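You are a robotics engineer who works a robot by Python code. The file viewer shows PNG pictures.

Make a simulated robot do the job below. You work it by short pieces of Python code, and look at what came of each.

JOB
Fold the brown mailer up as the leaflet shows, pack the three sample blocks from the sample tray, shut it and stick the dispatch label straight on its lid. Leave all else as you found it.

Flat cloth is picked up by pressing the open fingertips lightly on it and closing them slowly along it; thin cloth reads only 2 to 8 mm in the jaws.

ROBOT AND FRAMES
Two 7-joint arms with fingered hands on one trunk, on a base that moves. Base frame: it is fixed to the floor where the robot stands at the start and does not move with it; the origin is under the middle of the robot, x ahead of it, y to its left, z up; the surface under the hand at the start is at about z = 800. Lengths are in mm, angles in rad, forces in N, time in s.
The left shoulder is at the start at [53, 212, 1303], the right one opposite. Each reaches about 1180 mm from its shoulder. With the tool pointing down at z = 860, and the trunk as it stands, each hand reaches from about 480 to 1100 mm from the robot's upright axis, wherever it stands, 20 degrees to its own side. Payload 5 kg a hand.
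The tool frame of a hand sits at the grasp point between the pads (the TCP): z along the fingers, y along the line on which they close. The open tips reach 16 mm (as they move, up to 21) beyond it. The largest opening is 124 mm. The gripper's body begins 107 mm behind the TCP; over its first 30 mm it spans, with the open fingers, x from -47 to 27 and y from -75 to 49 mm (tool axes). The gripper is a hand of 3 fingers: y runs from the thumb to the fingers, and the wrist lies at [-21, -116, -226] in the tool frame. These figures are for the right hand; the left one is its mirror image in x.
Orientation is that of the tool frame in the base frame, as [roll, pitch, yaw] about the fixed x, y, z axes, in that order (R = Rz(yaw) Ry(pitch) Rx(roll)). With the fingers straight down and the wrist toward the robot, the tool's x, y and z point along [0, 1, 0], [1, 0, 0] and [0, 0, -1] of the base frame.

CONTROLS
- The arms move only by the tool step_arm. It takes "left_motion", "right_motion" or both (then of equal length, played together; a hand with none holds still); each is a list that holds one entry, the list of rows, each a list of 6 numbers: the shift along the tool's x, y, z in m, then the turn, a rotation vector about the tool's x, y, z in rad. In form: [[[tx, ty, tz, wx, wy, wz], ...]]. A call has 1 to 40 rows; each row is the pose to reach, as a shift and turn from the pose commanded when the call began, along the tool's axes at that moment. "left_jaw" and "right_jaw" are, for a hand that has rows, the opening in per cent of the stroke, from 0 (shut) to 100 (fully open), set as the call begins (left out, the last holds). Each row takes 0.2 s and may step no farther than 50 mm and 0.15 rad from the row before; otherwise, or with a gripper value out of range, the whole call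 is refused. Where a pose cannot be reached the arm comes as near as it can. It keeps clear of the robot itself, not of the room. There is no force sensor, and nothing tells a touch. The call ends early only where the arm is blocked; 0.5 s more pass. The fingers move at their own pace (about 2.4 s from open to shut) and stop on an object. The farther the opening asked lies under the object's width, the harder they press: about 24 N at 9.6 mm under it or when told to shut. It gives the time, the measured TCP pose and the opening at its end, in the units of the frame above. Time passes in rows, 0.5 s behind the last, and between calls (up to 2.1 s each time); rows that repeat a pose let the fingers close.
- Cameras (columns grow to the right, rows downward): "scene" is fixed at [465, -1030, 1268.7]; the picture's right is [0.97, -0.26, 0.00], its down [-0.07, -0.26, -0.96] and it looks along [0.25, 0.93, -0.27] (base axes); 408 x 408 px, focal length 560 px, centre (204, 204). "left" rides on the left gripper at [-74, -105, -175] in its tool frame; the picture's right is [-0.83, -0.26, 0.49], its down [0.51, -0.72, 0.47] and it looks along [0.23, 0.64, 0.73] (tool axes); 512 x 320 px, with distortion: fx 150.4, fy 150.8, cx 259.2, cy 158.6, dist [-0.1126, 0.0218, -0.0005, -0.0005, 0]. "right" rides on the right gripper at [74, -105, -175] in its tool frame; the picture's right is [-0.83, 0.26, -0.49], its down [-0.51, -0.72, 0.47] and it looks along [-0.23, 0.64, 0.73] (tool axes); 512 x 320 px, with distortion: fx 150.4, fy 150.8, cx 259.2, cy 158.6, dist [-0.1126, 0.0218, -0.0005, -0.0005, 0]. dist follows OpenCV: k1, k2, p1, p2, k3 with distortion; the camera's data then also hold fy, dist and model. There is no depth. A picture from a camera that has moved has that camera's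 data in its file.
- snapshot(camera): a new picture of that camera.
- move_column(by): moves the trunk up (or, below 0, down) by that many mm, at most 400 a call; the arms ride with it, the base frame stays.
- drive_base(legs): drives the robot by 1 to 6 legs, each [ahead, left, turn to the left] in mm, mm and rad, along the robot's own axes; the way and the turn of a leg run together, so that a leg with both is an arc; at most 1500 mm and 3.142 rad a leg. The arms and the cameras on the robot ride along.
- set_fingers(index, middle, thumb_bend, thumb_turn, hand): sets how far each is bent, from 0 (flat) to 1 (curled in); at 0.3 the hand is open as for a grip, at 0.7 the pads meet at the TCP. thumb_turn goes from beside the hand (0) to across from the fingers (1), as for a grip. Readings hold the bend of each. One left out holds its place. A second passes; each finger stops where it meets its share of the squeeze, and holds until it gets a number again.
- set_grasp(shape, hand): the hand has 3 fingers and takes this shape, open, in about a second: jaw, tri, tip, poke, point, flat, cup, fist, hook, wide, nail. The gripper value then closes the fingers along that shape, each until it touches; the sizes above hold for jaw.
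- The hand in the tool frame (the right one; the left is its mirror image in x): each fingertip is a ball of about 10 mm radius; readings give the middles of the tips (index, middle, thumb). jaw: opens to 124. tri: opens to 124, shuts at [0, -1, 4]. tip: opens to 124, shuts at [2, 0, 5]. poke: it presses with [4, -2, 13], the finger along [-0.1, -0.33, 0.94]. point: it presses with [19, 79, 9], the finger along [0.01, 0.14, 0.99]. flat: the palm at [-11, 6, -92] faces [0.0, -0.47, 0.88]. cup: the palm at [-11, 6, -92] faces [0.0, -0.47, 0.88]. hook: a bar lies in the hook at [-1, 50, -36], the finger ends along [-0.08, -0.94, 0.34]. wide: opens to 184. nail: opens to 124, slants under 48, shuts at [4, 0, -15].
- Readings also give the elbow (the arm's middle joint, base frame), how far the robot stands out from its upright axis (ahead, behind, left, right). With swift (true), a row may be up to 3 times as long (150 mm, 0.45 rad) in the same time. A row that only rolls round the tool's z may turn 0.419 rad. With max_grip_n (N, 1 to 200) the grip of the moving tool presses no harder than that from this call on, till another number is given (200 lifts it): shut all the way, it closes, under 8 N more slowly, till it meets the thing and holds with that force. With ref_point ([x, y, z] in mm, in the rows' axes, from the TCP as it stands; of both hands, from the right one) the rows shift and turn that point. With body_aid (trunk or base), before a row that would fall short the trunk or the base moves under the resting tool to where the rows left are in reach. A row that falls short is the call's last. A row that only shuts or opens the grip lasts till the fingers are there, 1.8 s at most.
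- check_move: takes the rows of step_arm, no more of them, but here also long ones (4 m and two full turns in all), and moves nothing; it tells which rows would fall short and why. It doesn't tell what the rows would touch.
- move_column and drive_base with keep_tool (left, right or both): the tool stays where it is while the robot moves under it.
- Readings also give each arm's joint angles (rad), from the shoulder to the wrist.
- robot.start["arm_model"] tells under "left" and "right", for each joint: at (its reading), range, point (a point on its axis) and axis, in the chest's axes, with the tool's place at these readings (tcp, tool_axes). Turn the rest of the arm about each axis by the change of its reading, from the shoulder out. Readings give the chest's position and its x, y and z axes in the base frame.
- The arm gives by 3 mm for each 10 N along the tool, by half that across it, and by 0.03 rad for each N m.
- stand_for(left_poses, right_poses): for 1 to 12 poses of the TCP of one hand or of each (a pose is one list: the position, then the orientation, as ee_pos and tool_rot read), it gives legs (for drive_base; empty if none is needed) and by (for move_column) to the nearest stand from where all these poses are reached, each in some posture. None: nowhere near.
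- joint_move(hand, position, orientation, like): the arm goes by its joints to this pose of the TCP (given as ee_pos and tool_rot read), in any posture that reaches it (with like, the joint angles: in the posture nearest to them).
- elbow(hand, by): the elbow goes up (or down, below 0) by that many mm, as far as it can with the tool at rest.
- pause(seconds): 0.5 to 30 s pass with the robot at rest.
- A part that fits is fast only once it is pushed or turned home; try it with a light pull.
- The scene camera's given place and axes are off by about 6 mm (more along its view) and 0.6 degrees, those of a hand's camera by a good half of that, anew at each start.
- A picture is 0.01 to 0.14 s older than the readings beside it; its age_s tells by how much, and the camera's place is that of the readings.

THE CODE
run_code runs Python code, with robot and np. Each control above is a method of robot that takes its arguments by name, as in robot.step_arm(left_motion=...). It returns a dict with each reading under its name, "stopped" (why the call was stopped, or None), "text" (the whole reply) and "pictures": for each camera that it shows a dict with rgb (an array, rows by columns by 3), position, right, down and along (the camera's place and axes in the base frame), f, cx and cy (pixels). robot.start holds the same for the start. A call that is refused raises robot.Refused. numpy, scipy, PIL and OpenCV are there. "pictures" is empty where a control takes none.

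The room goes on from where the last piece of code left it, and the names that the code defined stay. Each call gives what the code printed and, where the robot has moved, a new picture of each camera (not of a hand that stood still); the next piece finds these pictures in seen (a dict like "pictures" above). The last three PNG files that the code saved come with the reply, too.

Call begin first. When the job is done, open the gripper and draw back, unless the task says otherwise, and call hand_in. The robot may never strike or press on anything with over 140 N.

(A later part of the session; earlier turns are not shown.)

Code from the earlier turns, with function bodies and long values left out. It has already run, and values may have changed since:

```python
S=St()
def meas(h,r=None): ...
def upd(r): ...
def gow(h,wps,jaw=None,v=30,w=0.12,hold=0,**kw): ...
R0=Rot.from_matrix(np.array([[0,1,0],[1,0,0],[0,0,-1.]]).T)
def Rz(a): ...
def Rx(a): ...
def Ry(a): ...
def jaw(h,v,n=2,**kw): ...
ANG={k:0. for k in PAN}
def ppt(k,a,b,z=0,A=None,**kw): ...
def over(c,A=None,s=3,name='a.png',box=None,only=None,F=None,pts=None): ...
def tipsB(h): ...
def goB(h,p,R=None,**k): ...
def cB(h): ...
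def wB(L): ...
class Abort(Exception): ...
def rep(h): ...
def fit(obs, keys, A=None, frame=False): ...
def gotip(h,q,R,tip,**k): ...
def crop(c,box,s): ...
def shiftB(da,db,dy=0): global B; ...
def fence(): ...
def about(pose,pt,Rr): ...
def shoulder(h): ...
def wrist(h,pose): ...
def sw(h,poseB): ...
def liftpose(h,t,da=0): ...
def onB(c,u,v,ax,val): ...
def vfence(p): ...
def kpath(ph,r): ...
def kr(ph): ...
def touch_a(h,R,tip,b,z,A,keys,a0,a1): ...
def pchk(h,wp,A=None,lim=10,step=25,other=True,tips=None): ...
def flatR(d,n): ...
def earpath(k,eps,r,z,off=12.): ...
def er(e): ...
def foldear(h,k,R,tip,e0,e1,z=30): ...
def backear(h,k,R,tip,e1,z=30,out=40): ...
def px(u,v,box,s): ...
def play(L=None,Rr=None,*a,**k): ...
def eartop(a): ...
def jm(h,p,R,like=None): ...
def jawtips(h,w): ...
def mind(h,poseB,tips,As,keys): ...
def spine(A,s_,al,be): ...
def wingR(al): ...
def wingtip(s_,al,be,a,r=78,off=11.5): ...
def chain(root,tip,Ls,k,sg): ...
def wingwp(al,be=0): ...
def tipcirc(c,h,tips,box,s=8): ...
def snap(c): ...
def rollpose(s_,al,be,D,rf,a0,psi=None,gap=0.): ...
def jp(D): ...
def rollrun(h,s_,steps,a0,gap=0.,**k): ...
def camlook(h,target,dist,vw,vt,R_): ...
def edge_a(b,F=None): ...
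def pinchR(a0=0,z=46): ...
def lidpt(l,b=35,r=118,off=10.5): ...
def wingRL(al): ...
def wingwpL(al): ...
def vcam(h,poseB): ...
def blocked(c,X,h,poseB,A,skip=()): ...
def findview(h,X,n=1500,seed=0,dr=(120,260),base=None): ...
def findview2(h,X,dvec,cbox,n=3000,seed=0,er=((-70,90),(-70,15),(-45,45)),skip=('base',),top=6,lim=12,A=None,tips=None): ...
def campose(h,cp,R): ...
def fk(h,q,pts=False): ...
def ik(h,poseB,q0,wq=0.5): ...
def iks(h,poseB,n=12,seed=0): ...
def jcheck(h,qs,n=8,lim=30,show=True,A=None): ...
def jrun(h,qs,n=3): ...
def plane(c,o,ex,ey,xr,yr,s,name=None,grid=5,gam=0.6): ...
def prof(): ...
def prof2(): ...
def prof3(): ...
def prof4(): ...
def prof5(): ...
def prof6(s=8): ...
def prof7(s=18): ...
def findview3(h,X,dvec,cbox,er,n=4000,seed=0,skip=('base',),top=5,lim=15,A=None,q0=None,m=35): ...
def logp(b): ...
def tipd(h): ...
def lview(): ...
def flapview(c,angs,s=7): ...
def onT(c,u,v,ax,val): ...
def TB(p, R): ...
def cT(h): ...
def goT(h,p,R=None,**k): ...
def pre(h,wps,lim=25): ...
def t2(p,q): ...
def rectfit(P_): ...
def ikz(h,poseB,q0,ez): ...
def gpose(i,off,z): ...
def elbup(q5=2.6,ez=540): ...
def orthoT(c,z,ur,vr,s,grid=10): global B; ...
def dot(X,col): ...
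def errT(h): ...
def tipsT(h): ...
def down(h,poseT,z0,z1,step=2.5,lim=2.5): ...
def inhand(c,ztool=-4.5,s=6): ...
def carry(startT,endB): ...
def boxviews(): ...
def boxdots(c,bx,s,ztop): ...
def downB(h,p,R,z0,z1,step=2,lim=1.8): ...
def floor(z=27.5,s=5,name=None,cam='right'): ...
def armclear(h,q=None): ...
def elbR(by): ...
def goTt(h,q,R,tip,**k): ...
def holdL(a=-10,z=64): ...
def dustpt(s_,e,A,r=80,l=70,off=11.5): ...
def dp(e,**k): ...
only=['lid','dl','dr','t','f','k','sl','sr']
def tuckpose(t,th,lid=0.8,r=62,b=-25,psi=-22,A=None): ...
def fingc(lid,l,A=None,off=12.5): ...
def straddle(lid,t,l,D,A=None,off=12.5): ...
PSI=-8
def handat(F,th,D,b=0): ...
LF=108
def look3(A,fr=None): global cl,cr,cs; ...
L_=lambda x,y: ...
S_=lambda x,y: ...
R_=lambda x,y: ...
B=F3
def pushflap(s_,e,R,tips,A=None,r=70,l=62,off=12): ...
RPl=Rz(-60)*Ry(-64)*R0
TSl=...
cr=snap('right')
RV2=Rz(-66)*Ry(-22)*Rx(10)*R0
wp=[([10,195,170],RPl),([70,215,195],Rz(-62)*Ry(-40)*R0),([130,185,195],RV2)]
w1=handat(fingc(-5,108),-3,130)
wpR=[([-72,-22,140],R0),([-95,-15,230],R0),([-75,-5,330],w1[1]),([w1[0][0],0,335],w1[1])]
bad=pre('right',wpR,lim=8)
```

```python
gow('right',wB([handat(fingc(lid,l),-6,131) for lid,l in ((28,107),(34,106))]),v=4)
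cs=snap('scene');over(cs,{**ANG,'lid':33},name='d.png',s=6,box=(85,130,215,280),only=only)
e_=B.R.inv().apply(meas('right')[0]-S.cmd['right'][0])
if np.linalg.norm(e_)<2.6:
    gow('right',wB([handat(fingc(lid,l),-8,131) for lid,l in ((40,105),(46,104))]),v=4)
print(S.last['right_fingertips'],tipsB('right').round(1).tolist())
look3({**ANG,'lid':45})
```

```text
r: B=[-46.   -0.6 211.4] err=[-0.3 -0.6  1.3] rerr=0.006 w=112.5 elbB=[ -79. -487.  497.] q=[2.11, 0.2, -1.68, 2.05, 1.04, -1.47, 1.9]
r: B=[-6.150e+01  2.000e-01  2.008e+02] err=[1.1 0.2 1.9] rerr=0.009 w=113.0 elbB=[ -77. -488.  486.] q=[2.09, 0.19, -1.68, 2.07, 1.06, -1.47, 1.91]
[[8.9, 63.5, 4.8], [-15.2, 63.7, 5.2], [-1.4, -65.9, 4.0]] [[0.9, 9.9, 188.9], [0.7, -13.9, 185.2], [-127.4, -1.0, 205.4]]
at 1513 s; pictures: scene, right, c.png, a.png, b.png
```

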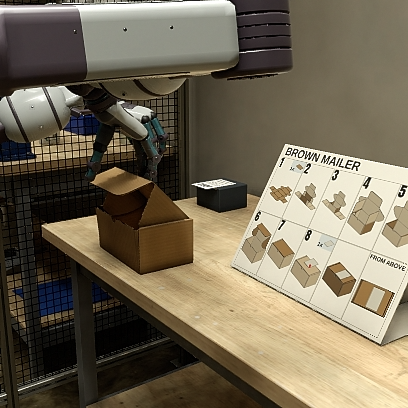

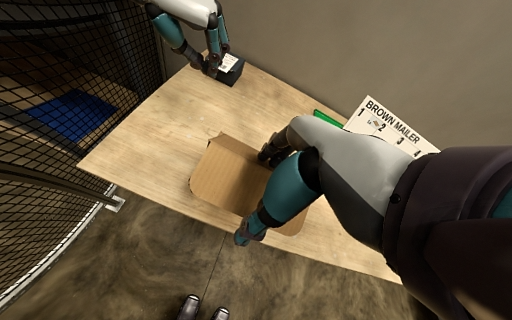

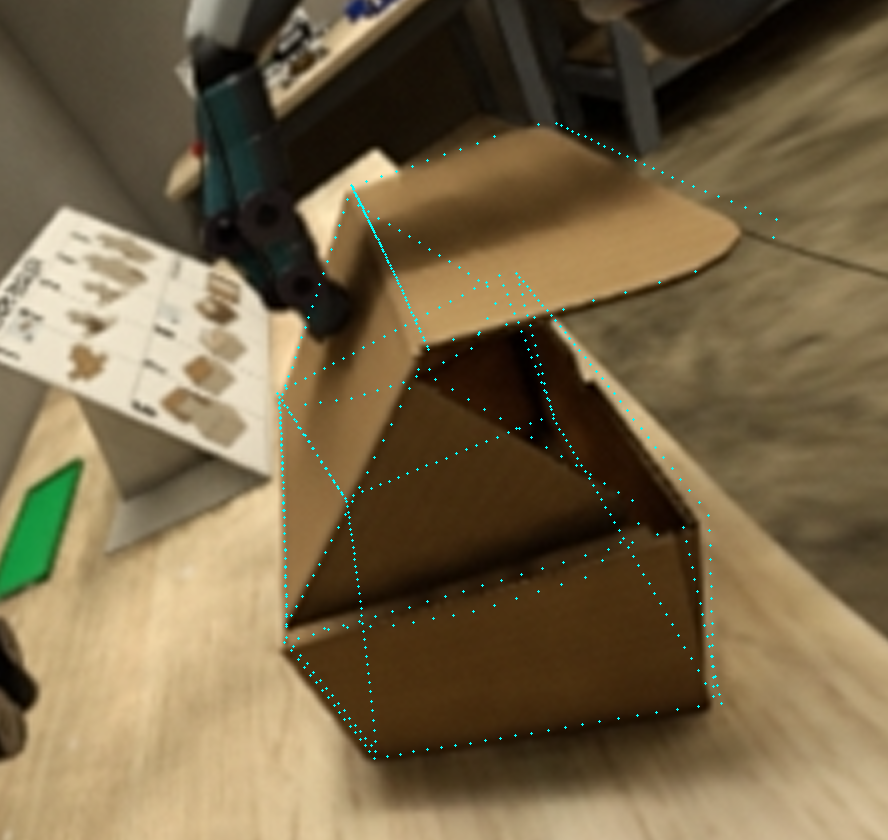

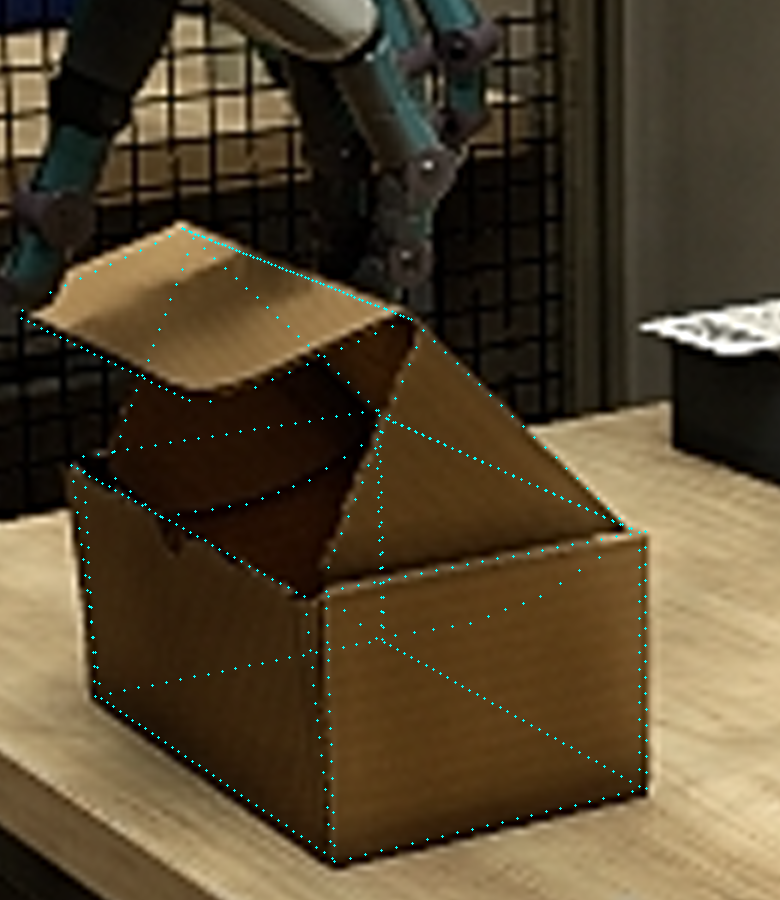

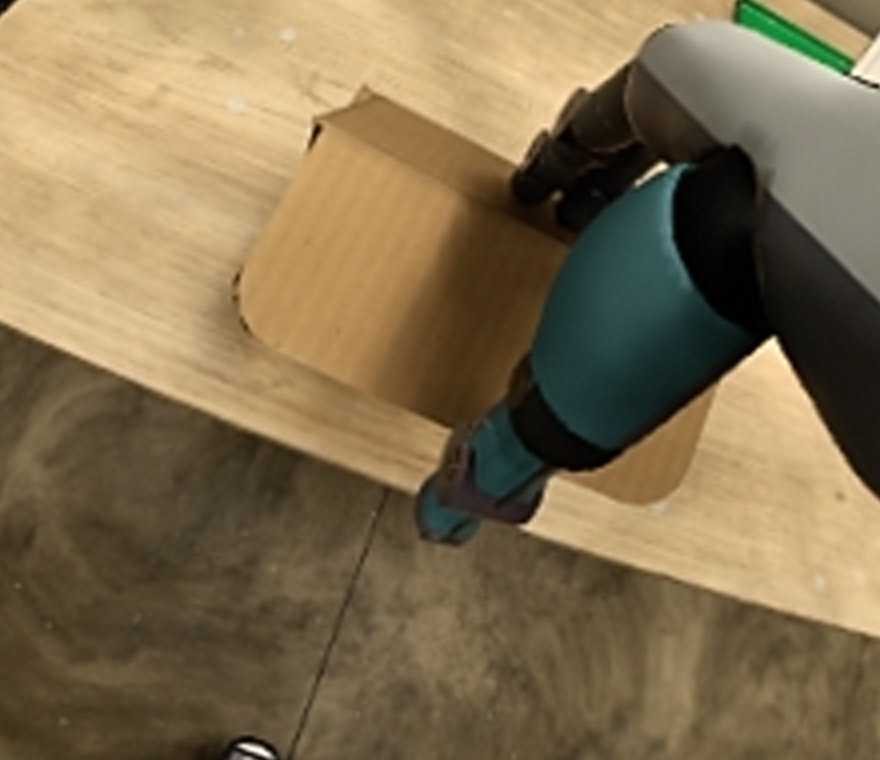

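```python
ANG.update(lid=45,t=60)
Fq=fingc(46,104)
goB('right',*handat(Fq,-14,131),w=.04,quiet=True)
for D in (119,107,95,83,72):
    goB('right',*handat(Fq,-14,D),jaw=jp(D),v=8,quiet=True)
print(rep('right'),S.last['right_fingertips'],tipsB('right').round(1).tolist())
for lid,t in [(46,60),(46,80),(46,104),(58,104),(61,104)]:
    th,r,F,Tc,tp_=straddle(lid,t,104,72);print(lid,t,round(th,1),round(r,1),F.round(),Tc.round(),tp_.round())
look3({**ANG,'lid':46})
```

```text
r: B=[-33.7   0.6 200.9] err=[-1.6  0.6  2.5] rerr=0.006 w=94.8 elbB=[ -77. -494.  478.] q=[2.09, 0.2, -1.65, 1.96, 1.19, -1.43, 1.79] [[7.5, 54.6, 5.9], [-14.4, 58.3, 4.9], [0.3, -53.0, 3.9]] [[18.1, 8.9, 183.1], [21.3, -12.9, 180.3], [-86.1, 1.3, 209.9]]
46 60 -6.7 42.2 [  1.   0. 184.] [-70.   0. 194.] [-101.    0.  173.]
46 80 6.9 45.6 [  1.   0. 184.] [-70.   0. 177.] [-89.   0. 148.]
46 104 26.3 53.5 [  1.   0. 184.] [-64.   0. 154.] [-65.   0. 126.]
58 104 38.3 53.5 [-14.   0. 169.] [-72.   0. 126.] [-68.   0.  98.]
61 104 41.3 53.5 [-17.   0. 165.] [-73.   0. 118.] [-67.   0.  91.]
at 1519 s; pictures: scene, right, c.png, a.png, b.png
```

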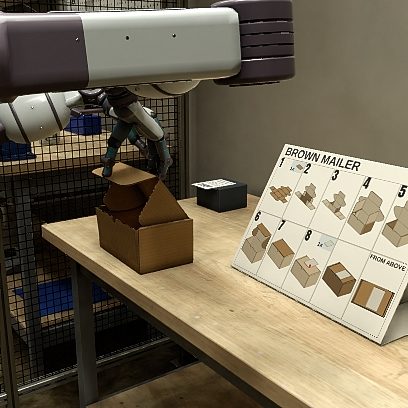

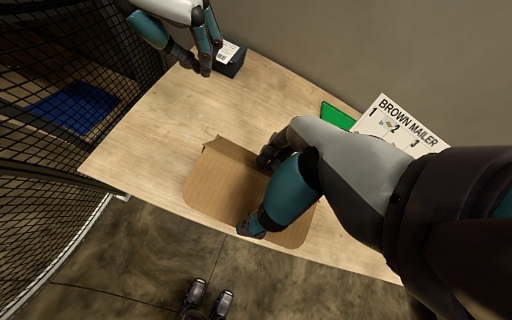

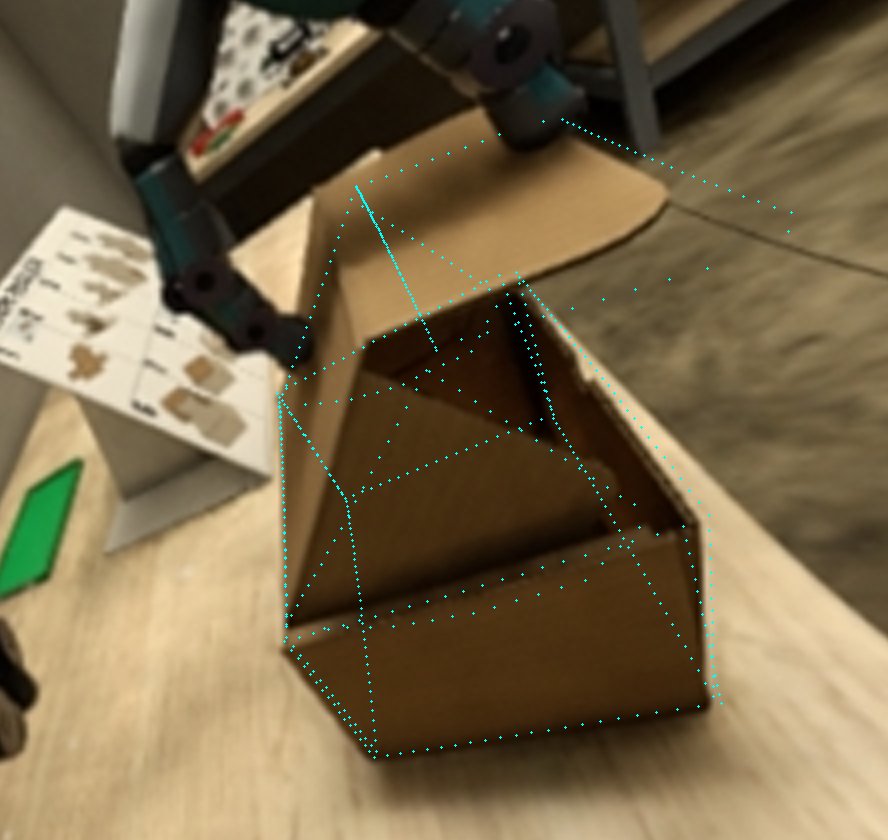

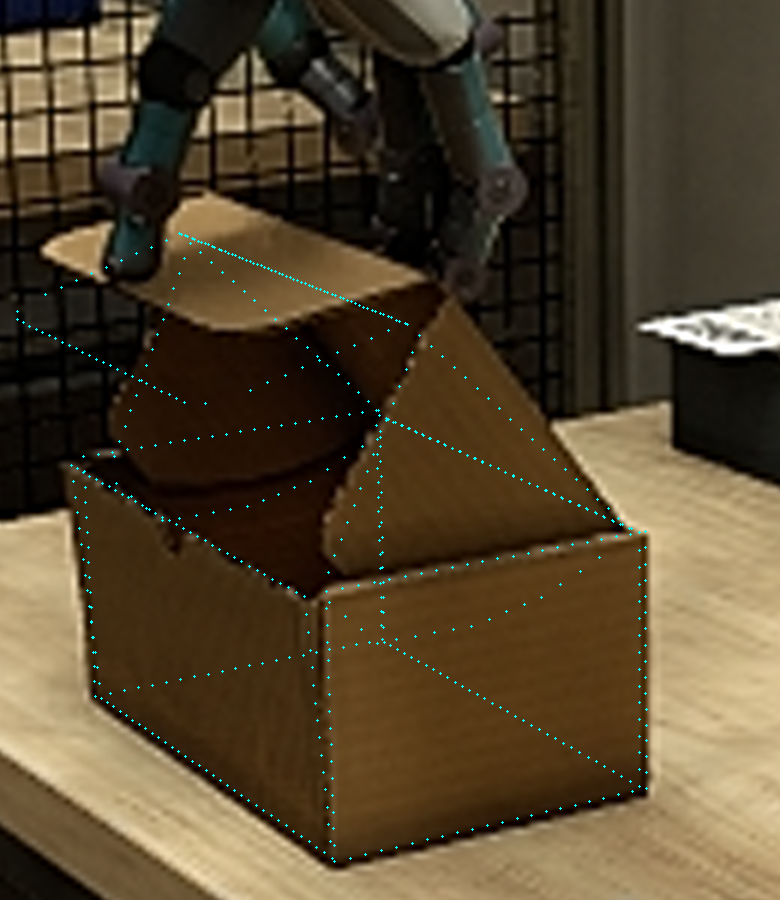

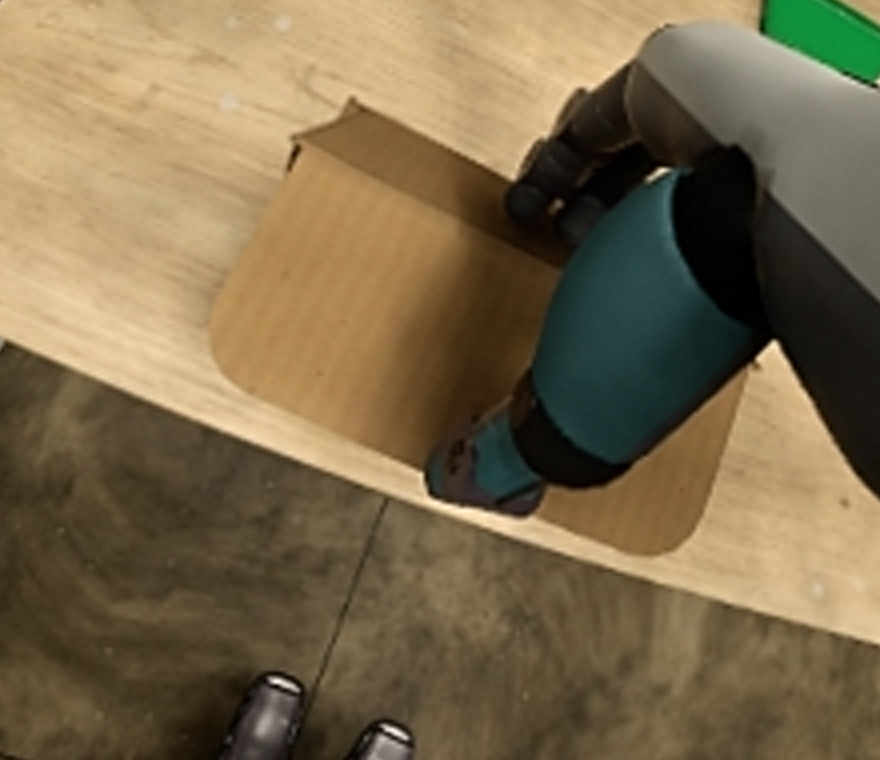

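```python
for i in range(3):
    upd(robot.pause(seconds=0.7));print(S.last['right_grip_width'],S.last['right_fingertips'])
print(S.last['text'])
```

```text
88.8 [[8.7, 52.7, 5.5], [-14.4, 55.9, 4.5], [0.5, -51.0, 3.9]]
88.8 [[8.7, 52.7, 5.5], [-15.1, 54.3, 4.7], [0.5, -51.0, 3.9]]
88.8 [[8.7, 52.7, 5.5], [-15.1, 54.3, 4.7], [0.5, -51.0, 3.9]]
time_s: 1521.2
left_ee_pos: [728.9, 441.4, 995.9]
left_tool_rot: [2.749, -0.161, 0.81]
left_grip_width: 0.2
left_shape: jaw
left_bend: [0.7, 0.72, 0.71, 1.0]
left_fingertips: [[-9.3, 6.3, 4.9], [16.0, 3.5, 3.4], [0.7, -6.7, 2.2]]
left_joint angles: [0.782, 1.045, -0.075, 1.728, 1.805, -1.112, -0.972]
left_elbow: [169.8, 511.3, 1031.6]
right_ee_pos: [630.6, 214.6, 1000.9]
right_tool_rot: [-2.898, -0.133, 1.858]
right_grip_width: 88.8
right_shape: jaw
right_bend: [0.43, 0.41, 0.42, 0.99]
right_fingertips: [[8.7, 52.7, 5.5], [-15.1, 54.3, 4.7], [0.5, -51.0, 3.9]]
right_joint angles: [2.093, 0.204, -1.649, 1.957, 1.185, -1.426, 1.787]
right_elbow: [744.3, -268.9, 1277.7]
trunk travel left (down, up): [-444.0, 119.0]
robot x, y, heading: [146.6, -141.3, 0.253]
stands out: [749.0, 260.0, 725.0, 345.0]
chest position: [197.4, -126.5, 1259.9]
chest axes: [[0.8686, 0.2235, -0.4423], [-0.2492, 0.9685, 0.0], [0.4284, 0.1102, 0.8969]]
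at 1521 s; pictures: scene, right
```

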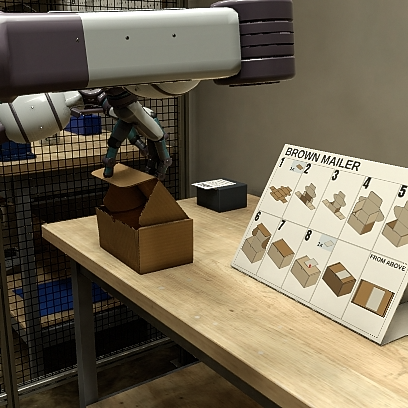

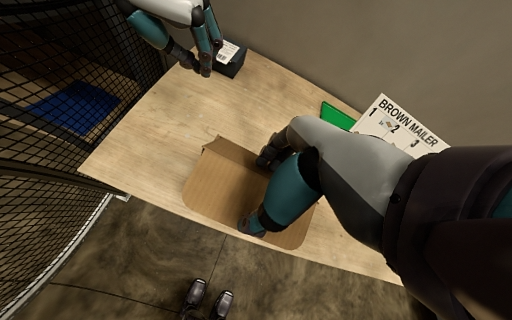

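```python
def fmid(): 
    t=np.array(S.last['right_fingertips'],float);return t[:2].mean(0),t[2]
def handF(F,th,tf=None,b=0):
    R=Ry(-th)*Rx(-PSI)*R0
    tf=fmid()[0] if tf is None else tf
    p=np.array(F)-R.apply(tf);p[1]=b
    return p,R
tf=fmid()[0];print(tf)
jaw('right',jp(106),3)
tf=fmid()[0];print(tf,tipsB('right').round(1).tolist())
gow('right',wB([handF(fingc(42,93),-18,tf),handF(fingc(46,93),-22,tf)]),v=4,w=.04)
print(S.last['right_fingertips'],S.last['right_bend'],tipsB('right').round(1).tolist())
upd(robot.set_fingers(thumb_bend=0.6,hand='right'));upd(robot.pause(seconds=1))
print(S.last['right_fingertips'],S.last['right_bend'],tipsB('right').round(1).tolist())
look3({**ANG,'lid':45})
```

```text
[-3.2 53.5  5.1]
[-3.2 53.5  5.1] [[16.2, 10.1, 184.2], [17.2, -13.6, 181.4], [-84.3, 1.6, 209.4]]
r: B=[-37.4  -0.5 202.4] err=[ 0.9 -0.5  0.7] rerr=0.010 w=83.3 elbB=[ -76. -494.  475.] q=[2.08, 0.21, -1.62, 1.89, 1.33, -1.42, 1.71]
[[8.1, 48.3, 5.6], [-15.8, 53.9, 4.6], [0.7, -46.9, 4.6]] [0.45, 0.41, 0.44, 0.99] [[5.8, 8.4, 180.4], [10.3, -15.4, 176.3], [-82.6, 0.6, 215.6]]
[[7.4, 51.5, 4.2], [-15.8, 53.9, 4.6], [3.7, -27.3, 4.3]] [0.42, 0.41, 0.52, 0.99] [[8.9, 7.6, 180.4], [10.0, -15.3, 176.3], [-64.6, 3.6, 208.8]]
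at 1528 s; pictures: scene, right, c.png, a.png, b.png
```

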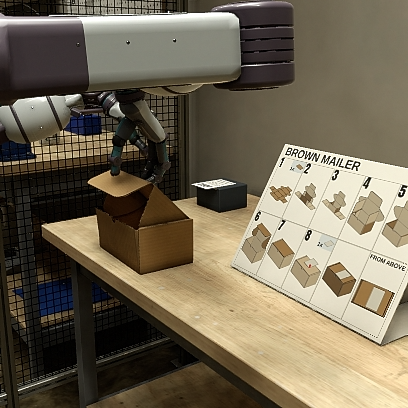

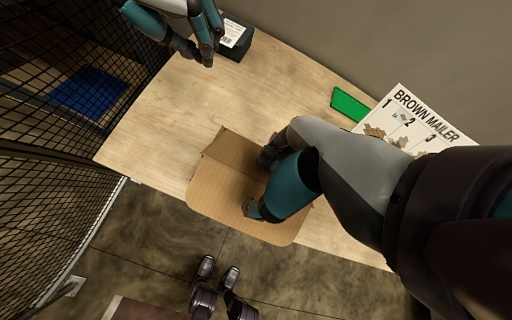

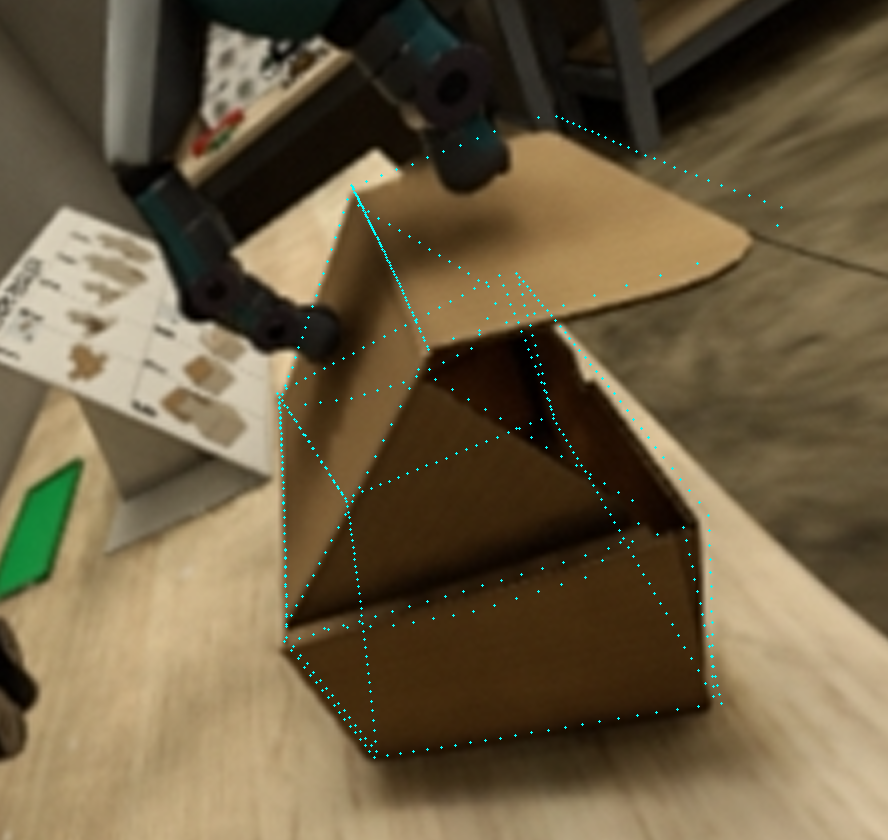

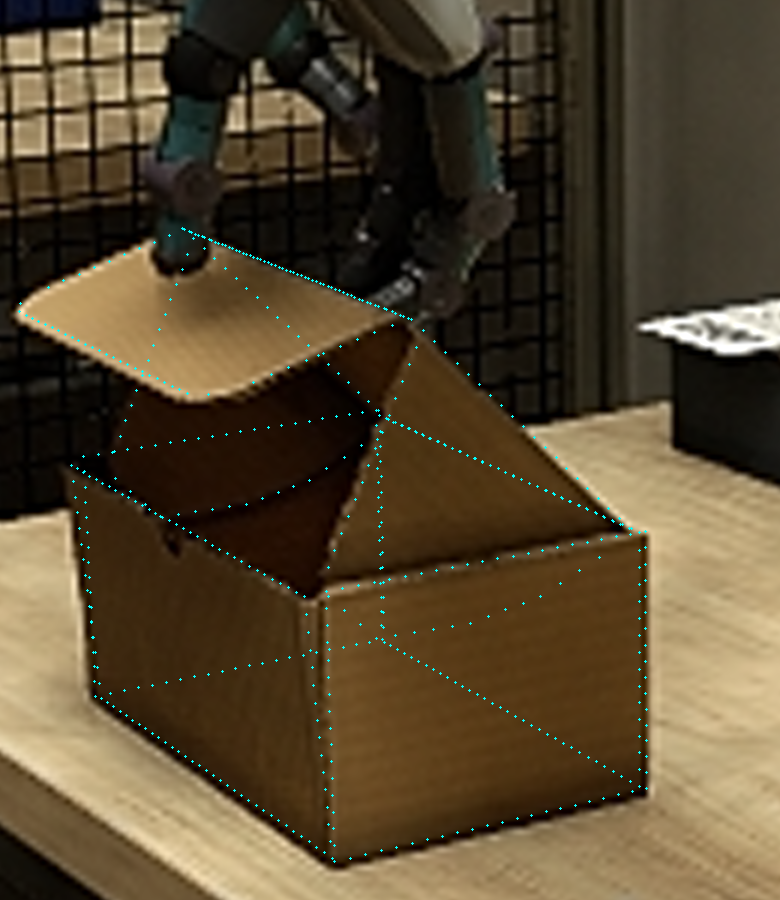

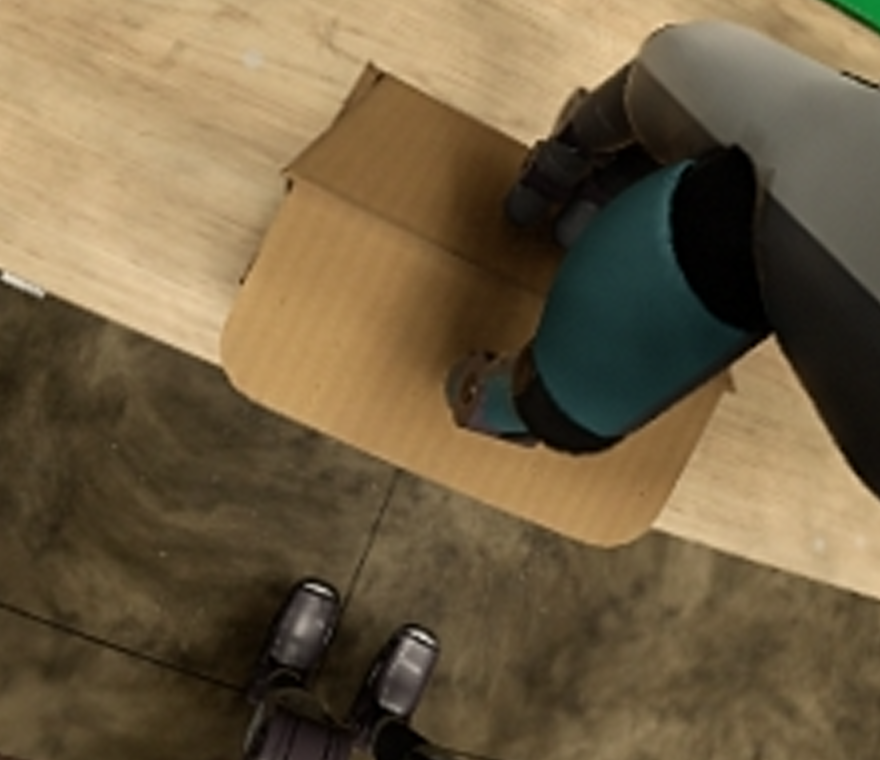

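```python
upd(robot.pause(seconds=0.5));print(S.last['right_fingertips'],S.last['right_bend'])
tf=fmid()[0]
def plan(lid,t,r=45,th0=-22,l0=93,lid0=46):
    A={**ANG,'lid':lid,'t':t};Tc=ppt('t',297.5+r,0,-12.5,A=A);th=0
    for i in range(6):
        l=l0+0.19*((th-th0)-(lid-lid0));F=fingc(lid,l);v=F-Tc;th=np.degrees(np.arctan2(v[2],v[0]))+0.5
    return F,th,np.linalg.norm(v),l,Tc,ppt('t',297.5+78,0,0,A=A)
for lid,t in [(46,63),(46,74),(46,85),(46,95),(46,105),(52,105),(58,105),(62,105)]:
    F,th,D,l,Tc,tp_=plan(lid,t);print(lid,t,F.round(),round(th,1),round(D,1),round(l,1),Tc.round(),tp_.round())
def thumbcmd(D): return float(np.clip(0.6+((tf[1]-D)+27.3)/160,0.45,0.75))
def stepto(lid,t,pre_=1.5,**k):
    F,th,D,l,Tc,tp_=plan(lid,t,**k)
    goB('right',*handF(F,th,tf),v=3,w=.04,quiet=True)
    upd(robot.set_fingers(thumb_bend=thumbcmd(D-pre_),hand='right'))
    print(lid,t,rep('right')[:62],S.last['right_fingertips'],tipsB('right')[[1,2]].round(1).tolist())
for t in (63,74,85): stepto(46,t)
look3({**ANG,'lid':45.5,'t':85})
```

```text
[[7.4, 51.5, 4.2], [-15.8, 53.9, 4.6], [3.7, -27.3, 4.3]] [0.42, 0.41, 0.52, 0.99]
46 63 [  7.   0. 178.] -8.6 81.0 95.5 [-72.   0. 191.] [-100.    0.  169.]
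46 74 [  7.   0. 179.] -1.7 77.8 96.8 [-71.   0. 182.] [-94.   0. 155.]
46 85 [  6.   0. 180.] 5.4 74.0 98.2 [-68.   0. 174.] [-85.   0. 143.]
46 95 [  5.   0. 181.] 12.3 70.3 99.5 [-64.   0. 167.] [-75.   0. 133.]
46 105 [  4.   0. 182.] 19.5 66.2 100.9 [-59.   0. 161.] [-64.   0. 126.]
52 105 [ -4.   0. 175.] 25.5 66.2 100.9 [-64.   0. 147.] [-66.   0. 112.]
58 105 [-11.   0. 167.] 31.5 66.2 100.9 [-68.   0. 133.] [-66.   0.  98.]
62 105 [-16.   0. 162.] 35.5 66.2 100.9 [-70.   0. 124.] [-66.   0.  89.]
46 63 r: B=[-43.3  -0.5 193.6] err=[ 0.5 -0.5  2.5] rerr=0.005 w=63. [[7.4, 51.5, 4.2], [-15.4, 53.6, 5.2], [3.9, -26.8, 3.3]] [[8.6, -14.8, 178.4], [-70.2, 3.8, 194.9]]
46 74 r: B=[-47.5   1.5 188. ] err=[-1.6  1.5  2.2] rerr=0.004 w=60. [[7.4, 51.5, 4.2], [-15.4, 53.2, 4.8], [4.0, -22.4, 4.1]] [[5.4, -13.0, 179.4], [-70.1, 5.9, 185.2]]
46 85 r: B=[-49.4   0.2 181.7] err=[-2.1  0.2  1.5] rerr=0.008 w=59. [[7.4, 51.5, 4.2], [-15.3, 51.6, 4.5], [3.6, -22.2, 3.7]] [[2.6, -14.0, 179.7], [-71.3, 4.2, 176.6]]
at 1534 s; pictures: scene, right, c.png, a.png, b.png
```

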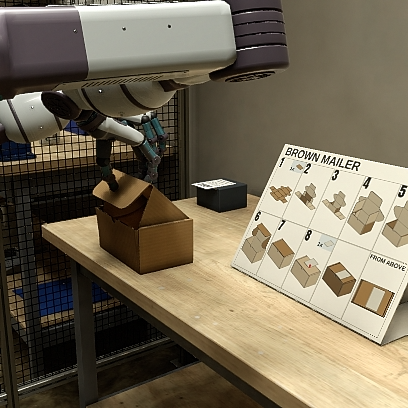

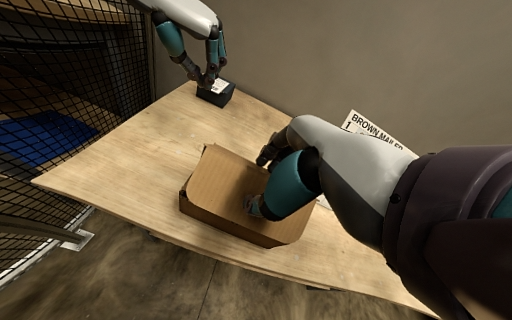

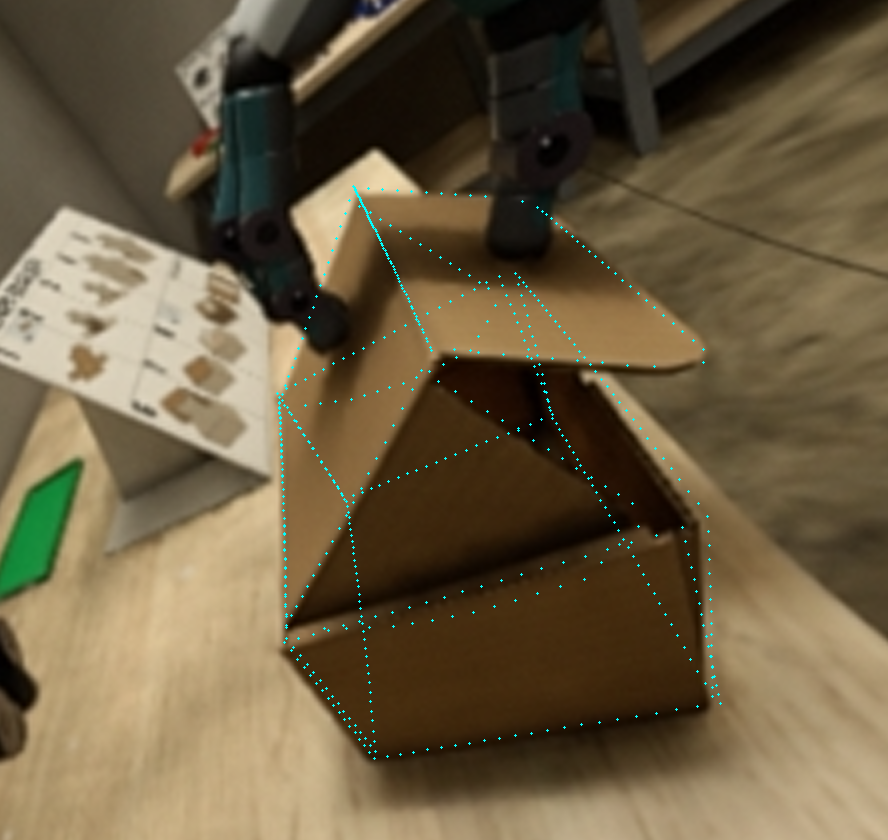

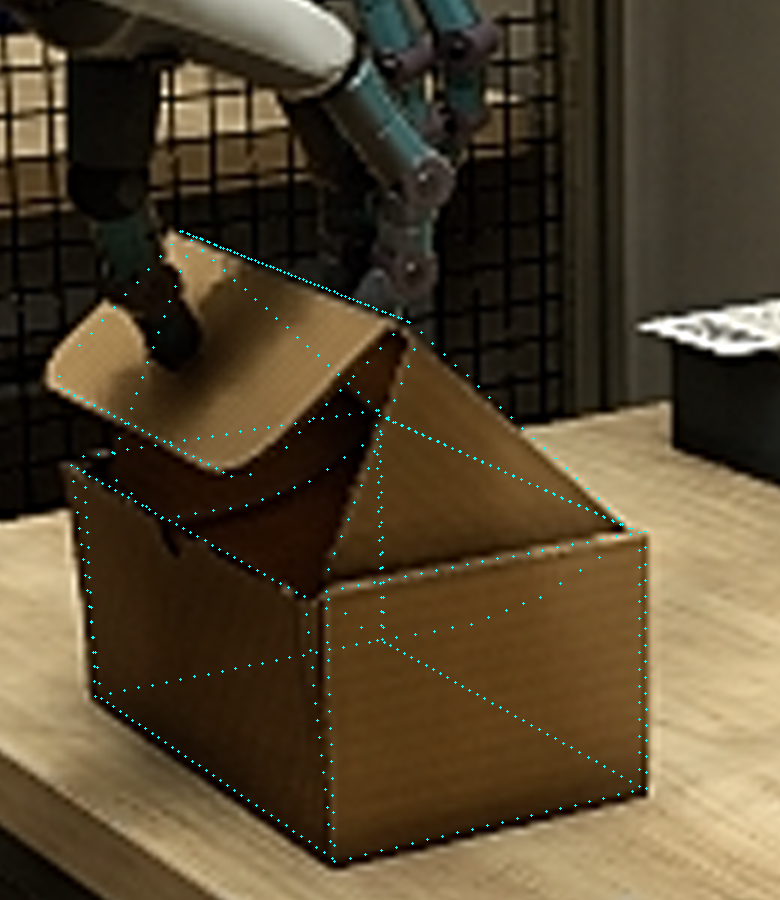

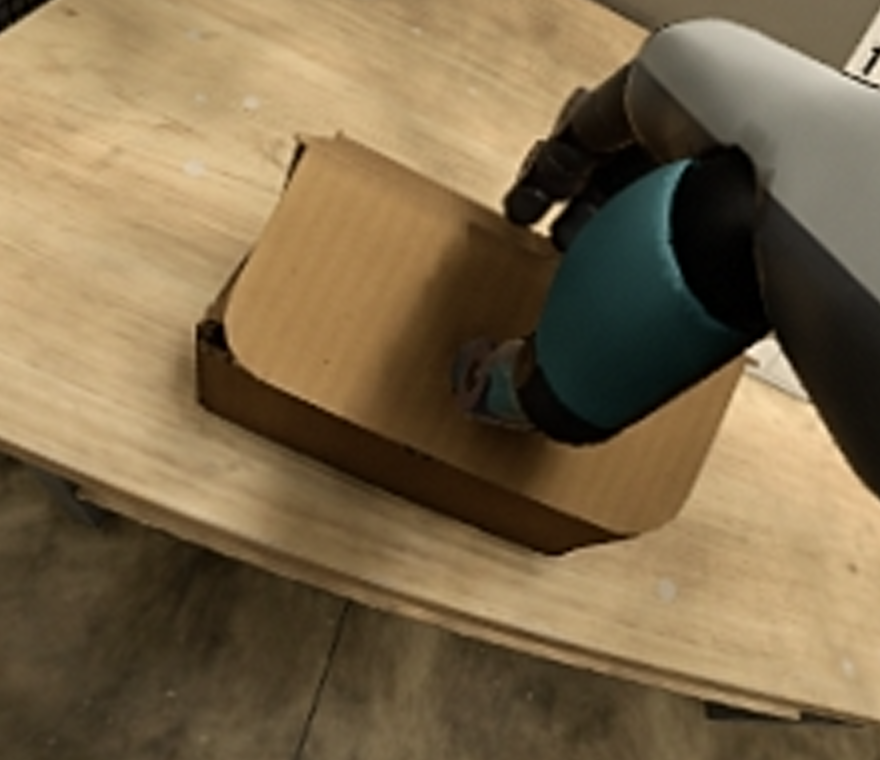

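```python
for t in (95,102,108): stepto(46,t,pre_=3.5)
look3({**ANG,'lid':47,'t':105})
```

```text
46 95 r: B=[-49.8   0.6 176.4] err=[-1.9  0.6  1.6] rerr=0.010 w=54. [[7.4, 51.5, 4.2], [-15.3, 51.6, 4.5], [3.9, -16.6, 4.0]] [[2.1, -13.6, 180.5], [-65.4, 5.0, 169.7]]
46 102 r: B=[-48.   -0.8 174. ] err=[-0.2 -0.8  3.1] rerr=0.006 w=51. [[7.4, 51.5, 4.2], [-15.3, 51.6, 4.5], [-1.8, -14.3, 0.7]] [[3.3, -15.3, 182.8], [-61.4, -2.5, 168.9]]
46 108 r: B=[-47.6  -1.3 169. ] err=[-0.2 -1.3  1.5] rerr=0.004 w=42. [[7.4, 51.5, 4.2], [-15.3, 51.6, 4.5], [-1.1, -5.3, 0.8]] [[2.8, -15.7, 181.9], [-52.2, -2.2, 166.2]]
at 1540 s; pictures: scene, right, c.png, a.png, b.png
```

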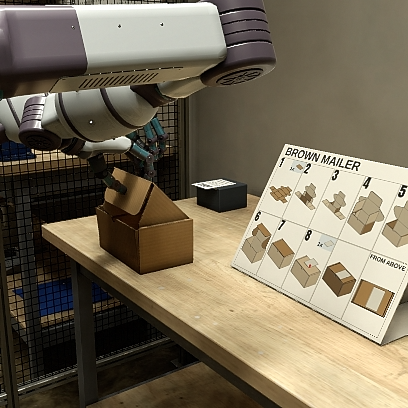

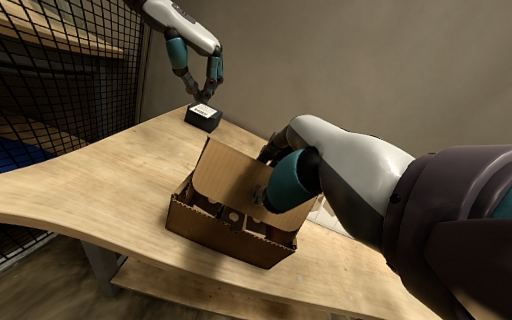

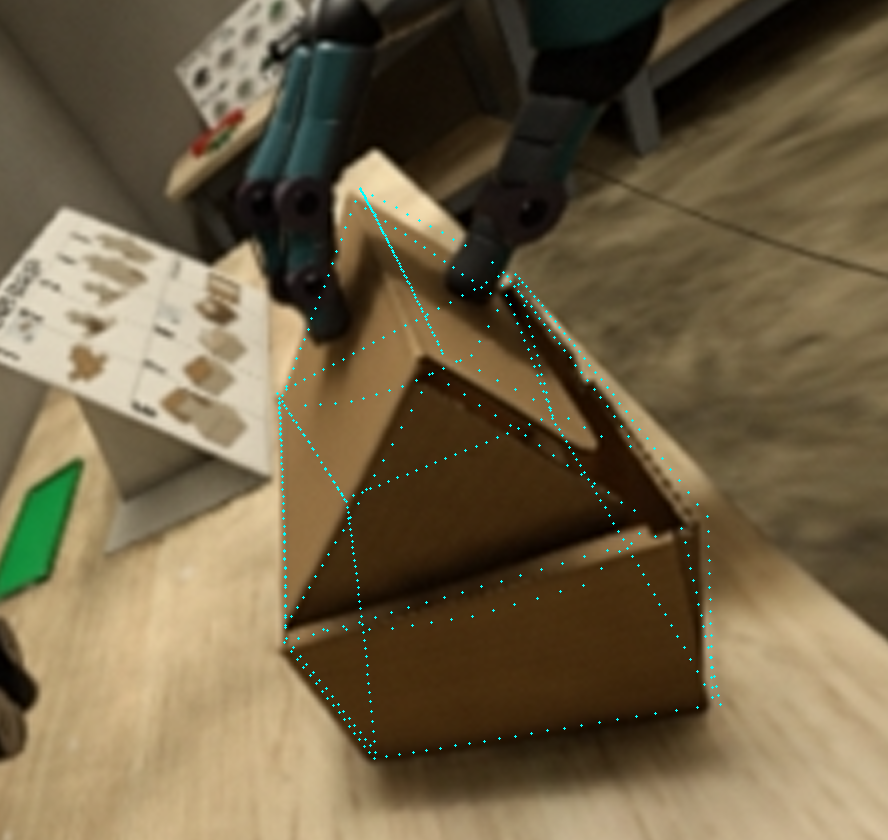

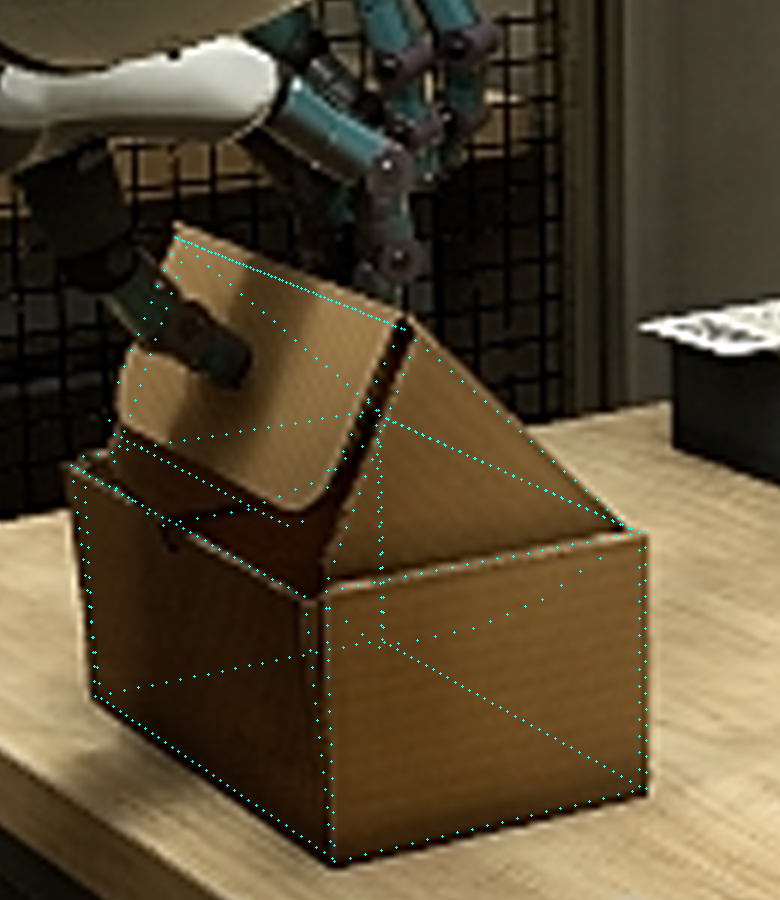

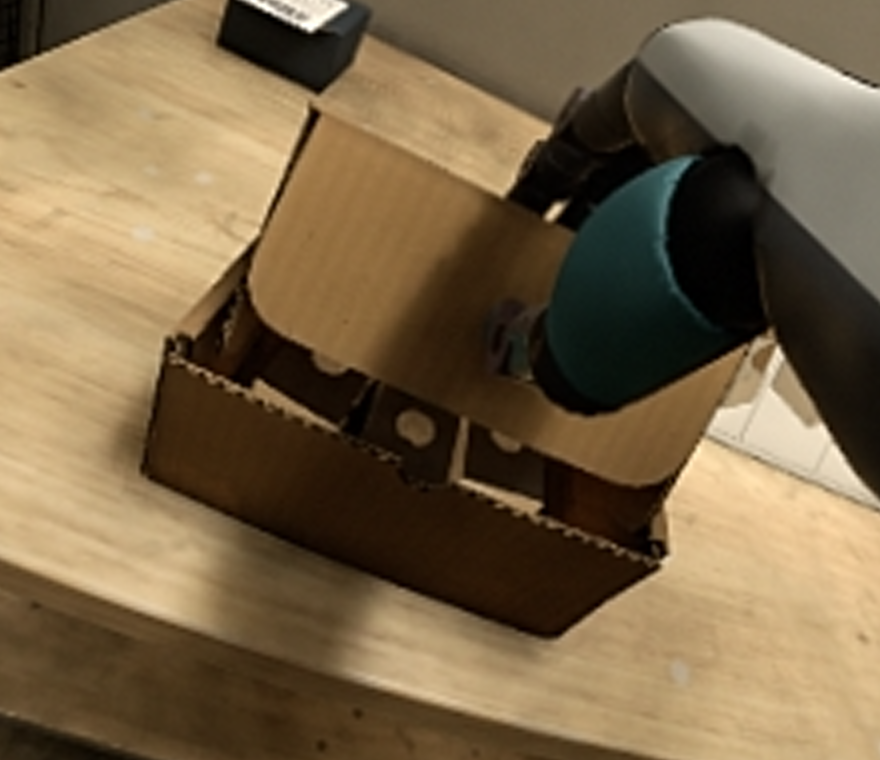

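```python
Hh=ppt('k',167.5,0);P0=cB('right')
def swing(d): return about(P0,Hh,Ry(-d))
gow('right',wB([swing(d) for d in (3,6,9)]),v=3,w=.03)
print(tipsB('right').round(1).tolist())
look3({**ANG,'lid':53.5,'t':109})
```

```text
r: B=[-57.1  -1.1 151.4] err=[-1.  -1.1  2.6] rerr=0.006 w=42.6 elbB=[ -72. -401.  463.] q=[2.08, 0.01, -2.05, 2.21, 0.31, -1.82, 2.27]
[[-11.4, 7.1, 175.1], [-7.9, -15.0, 172.8], [-59.2, -1.1, 149.0]]
at 1543 s; pictures: scene, right, c.png, a.png, b.png
```

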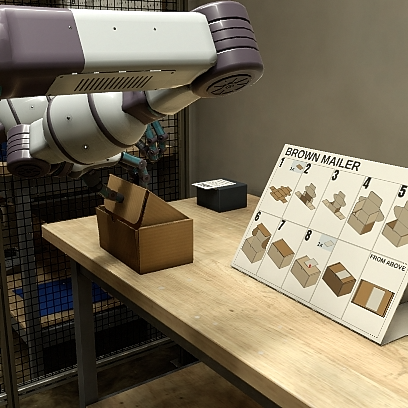

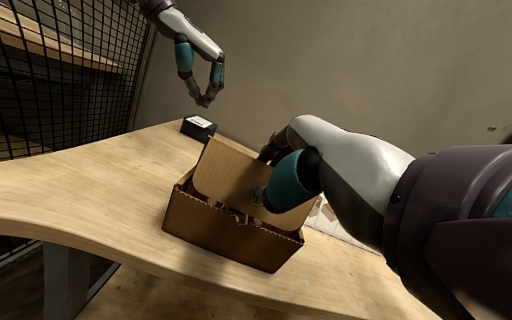

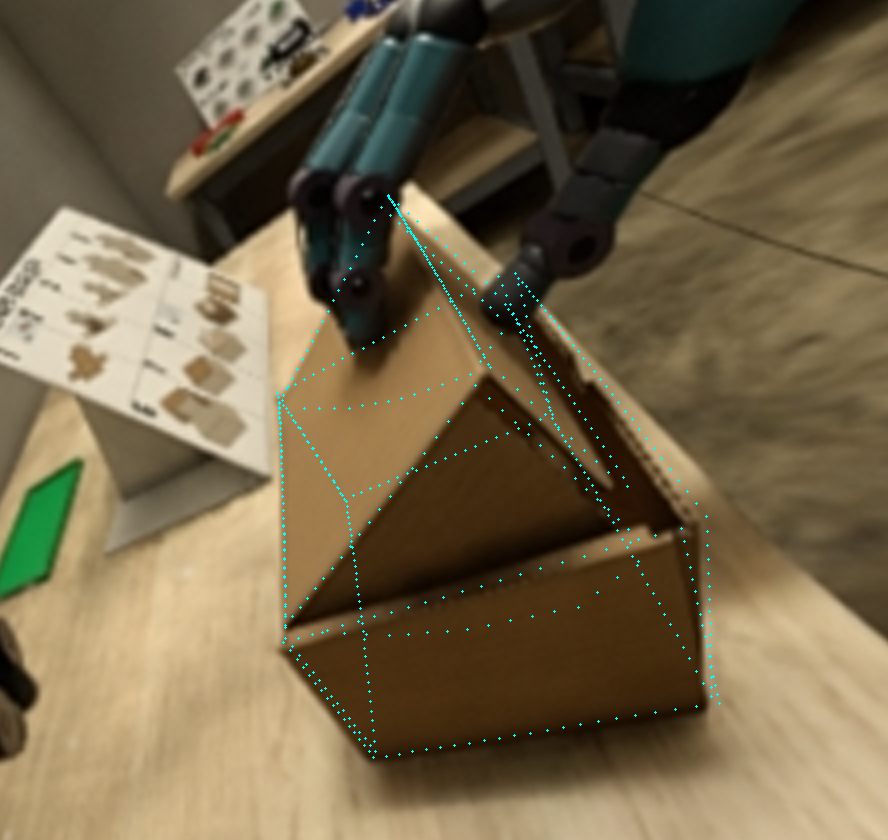

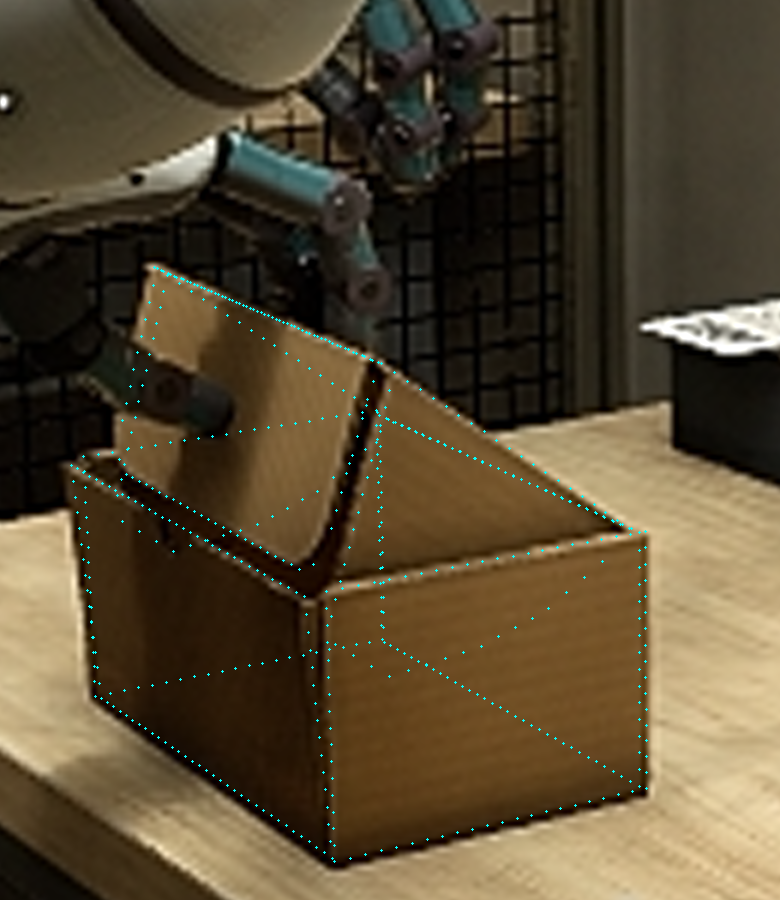

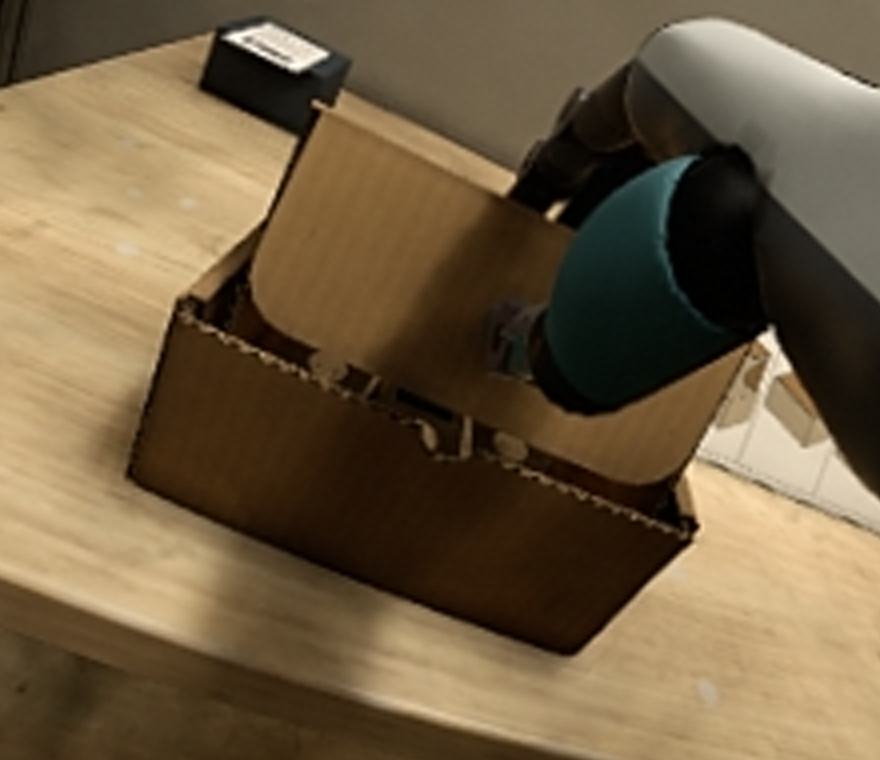

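```python
gow('right',wB([swing(d) for d in (12,15)]),v=3,w=.03)
p_,R_c=cB('right');Fc=p_+R_c.apply(tf)
wp=[]
for d,back in ((3,1),(6,3),(9,6)):
    Fn=Hh+Ry(-d).apply(Fc-Hh);R=Ry(back)*R_c;wp.append((Fn-R.apply(tf),R))
gow('right',wB(wp),v=3,w=.03)
print(tipsB('right').round(1).tolist())
look3({**ANG,'lid':68,'t':98})
```

```text
r: B=[-61.7  -0.9 137.2] err=[-1.4 -0.9  1.5] rerr=0.005 w=42.5 elbB=[ -70. -391.  433.] q=[2.01, -0.02, -2.1, 2.2, 0.16, -1.92, 2.26]
r: B=[-71.5   0.5 128.2] err=[-0.1  0.5  1.2] rerr=0.008 w=41.8 elbB=[ -71. -406.  422.] q=[1.99, 0.01, -2.05, 2.21, 0.23, -1.86, 2.24]
[[-23.7, 9.6, 152.4], [-21.6, -13.3, 149.9], [-73.9, 0.4, 126.9]]
at 1546 s; pictures: scene, right, c.png, a.png, b.png
```

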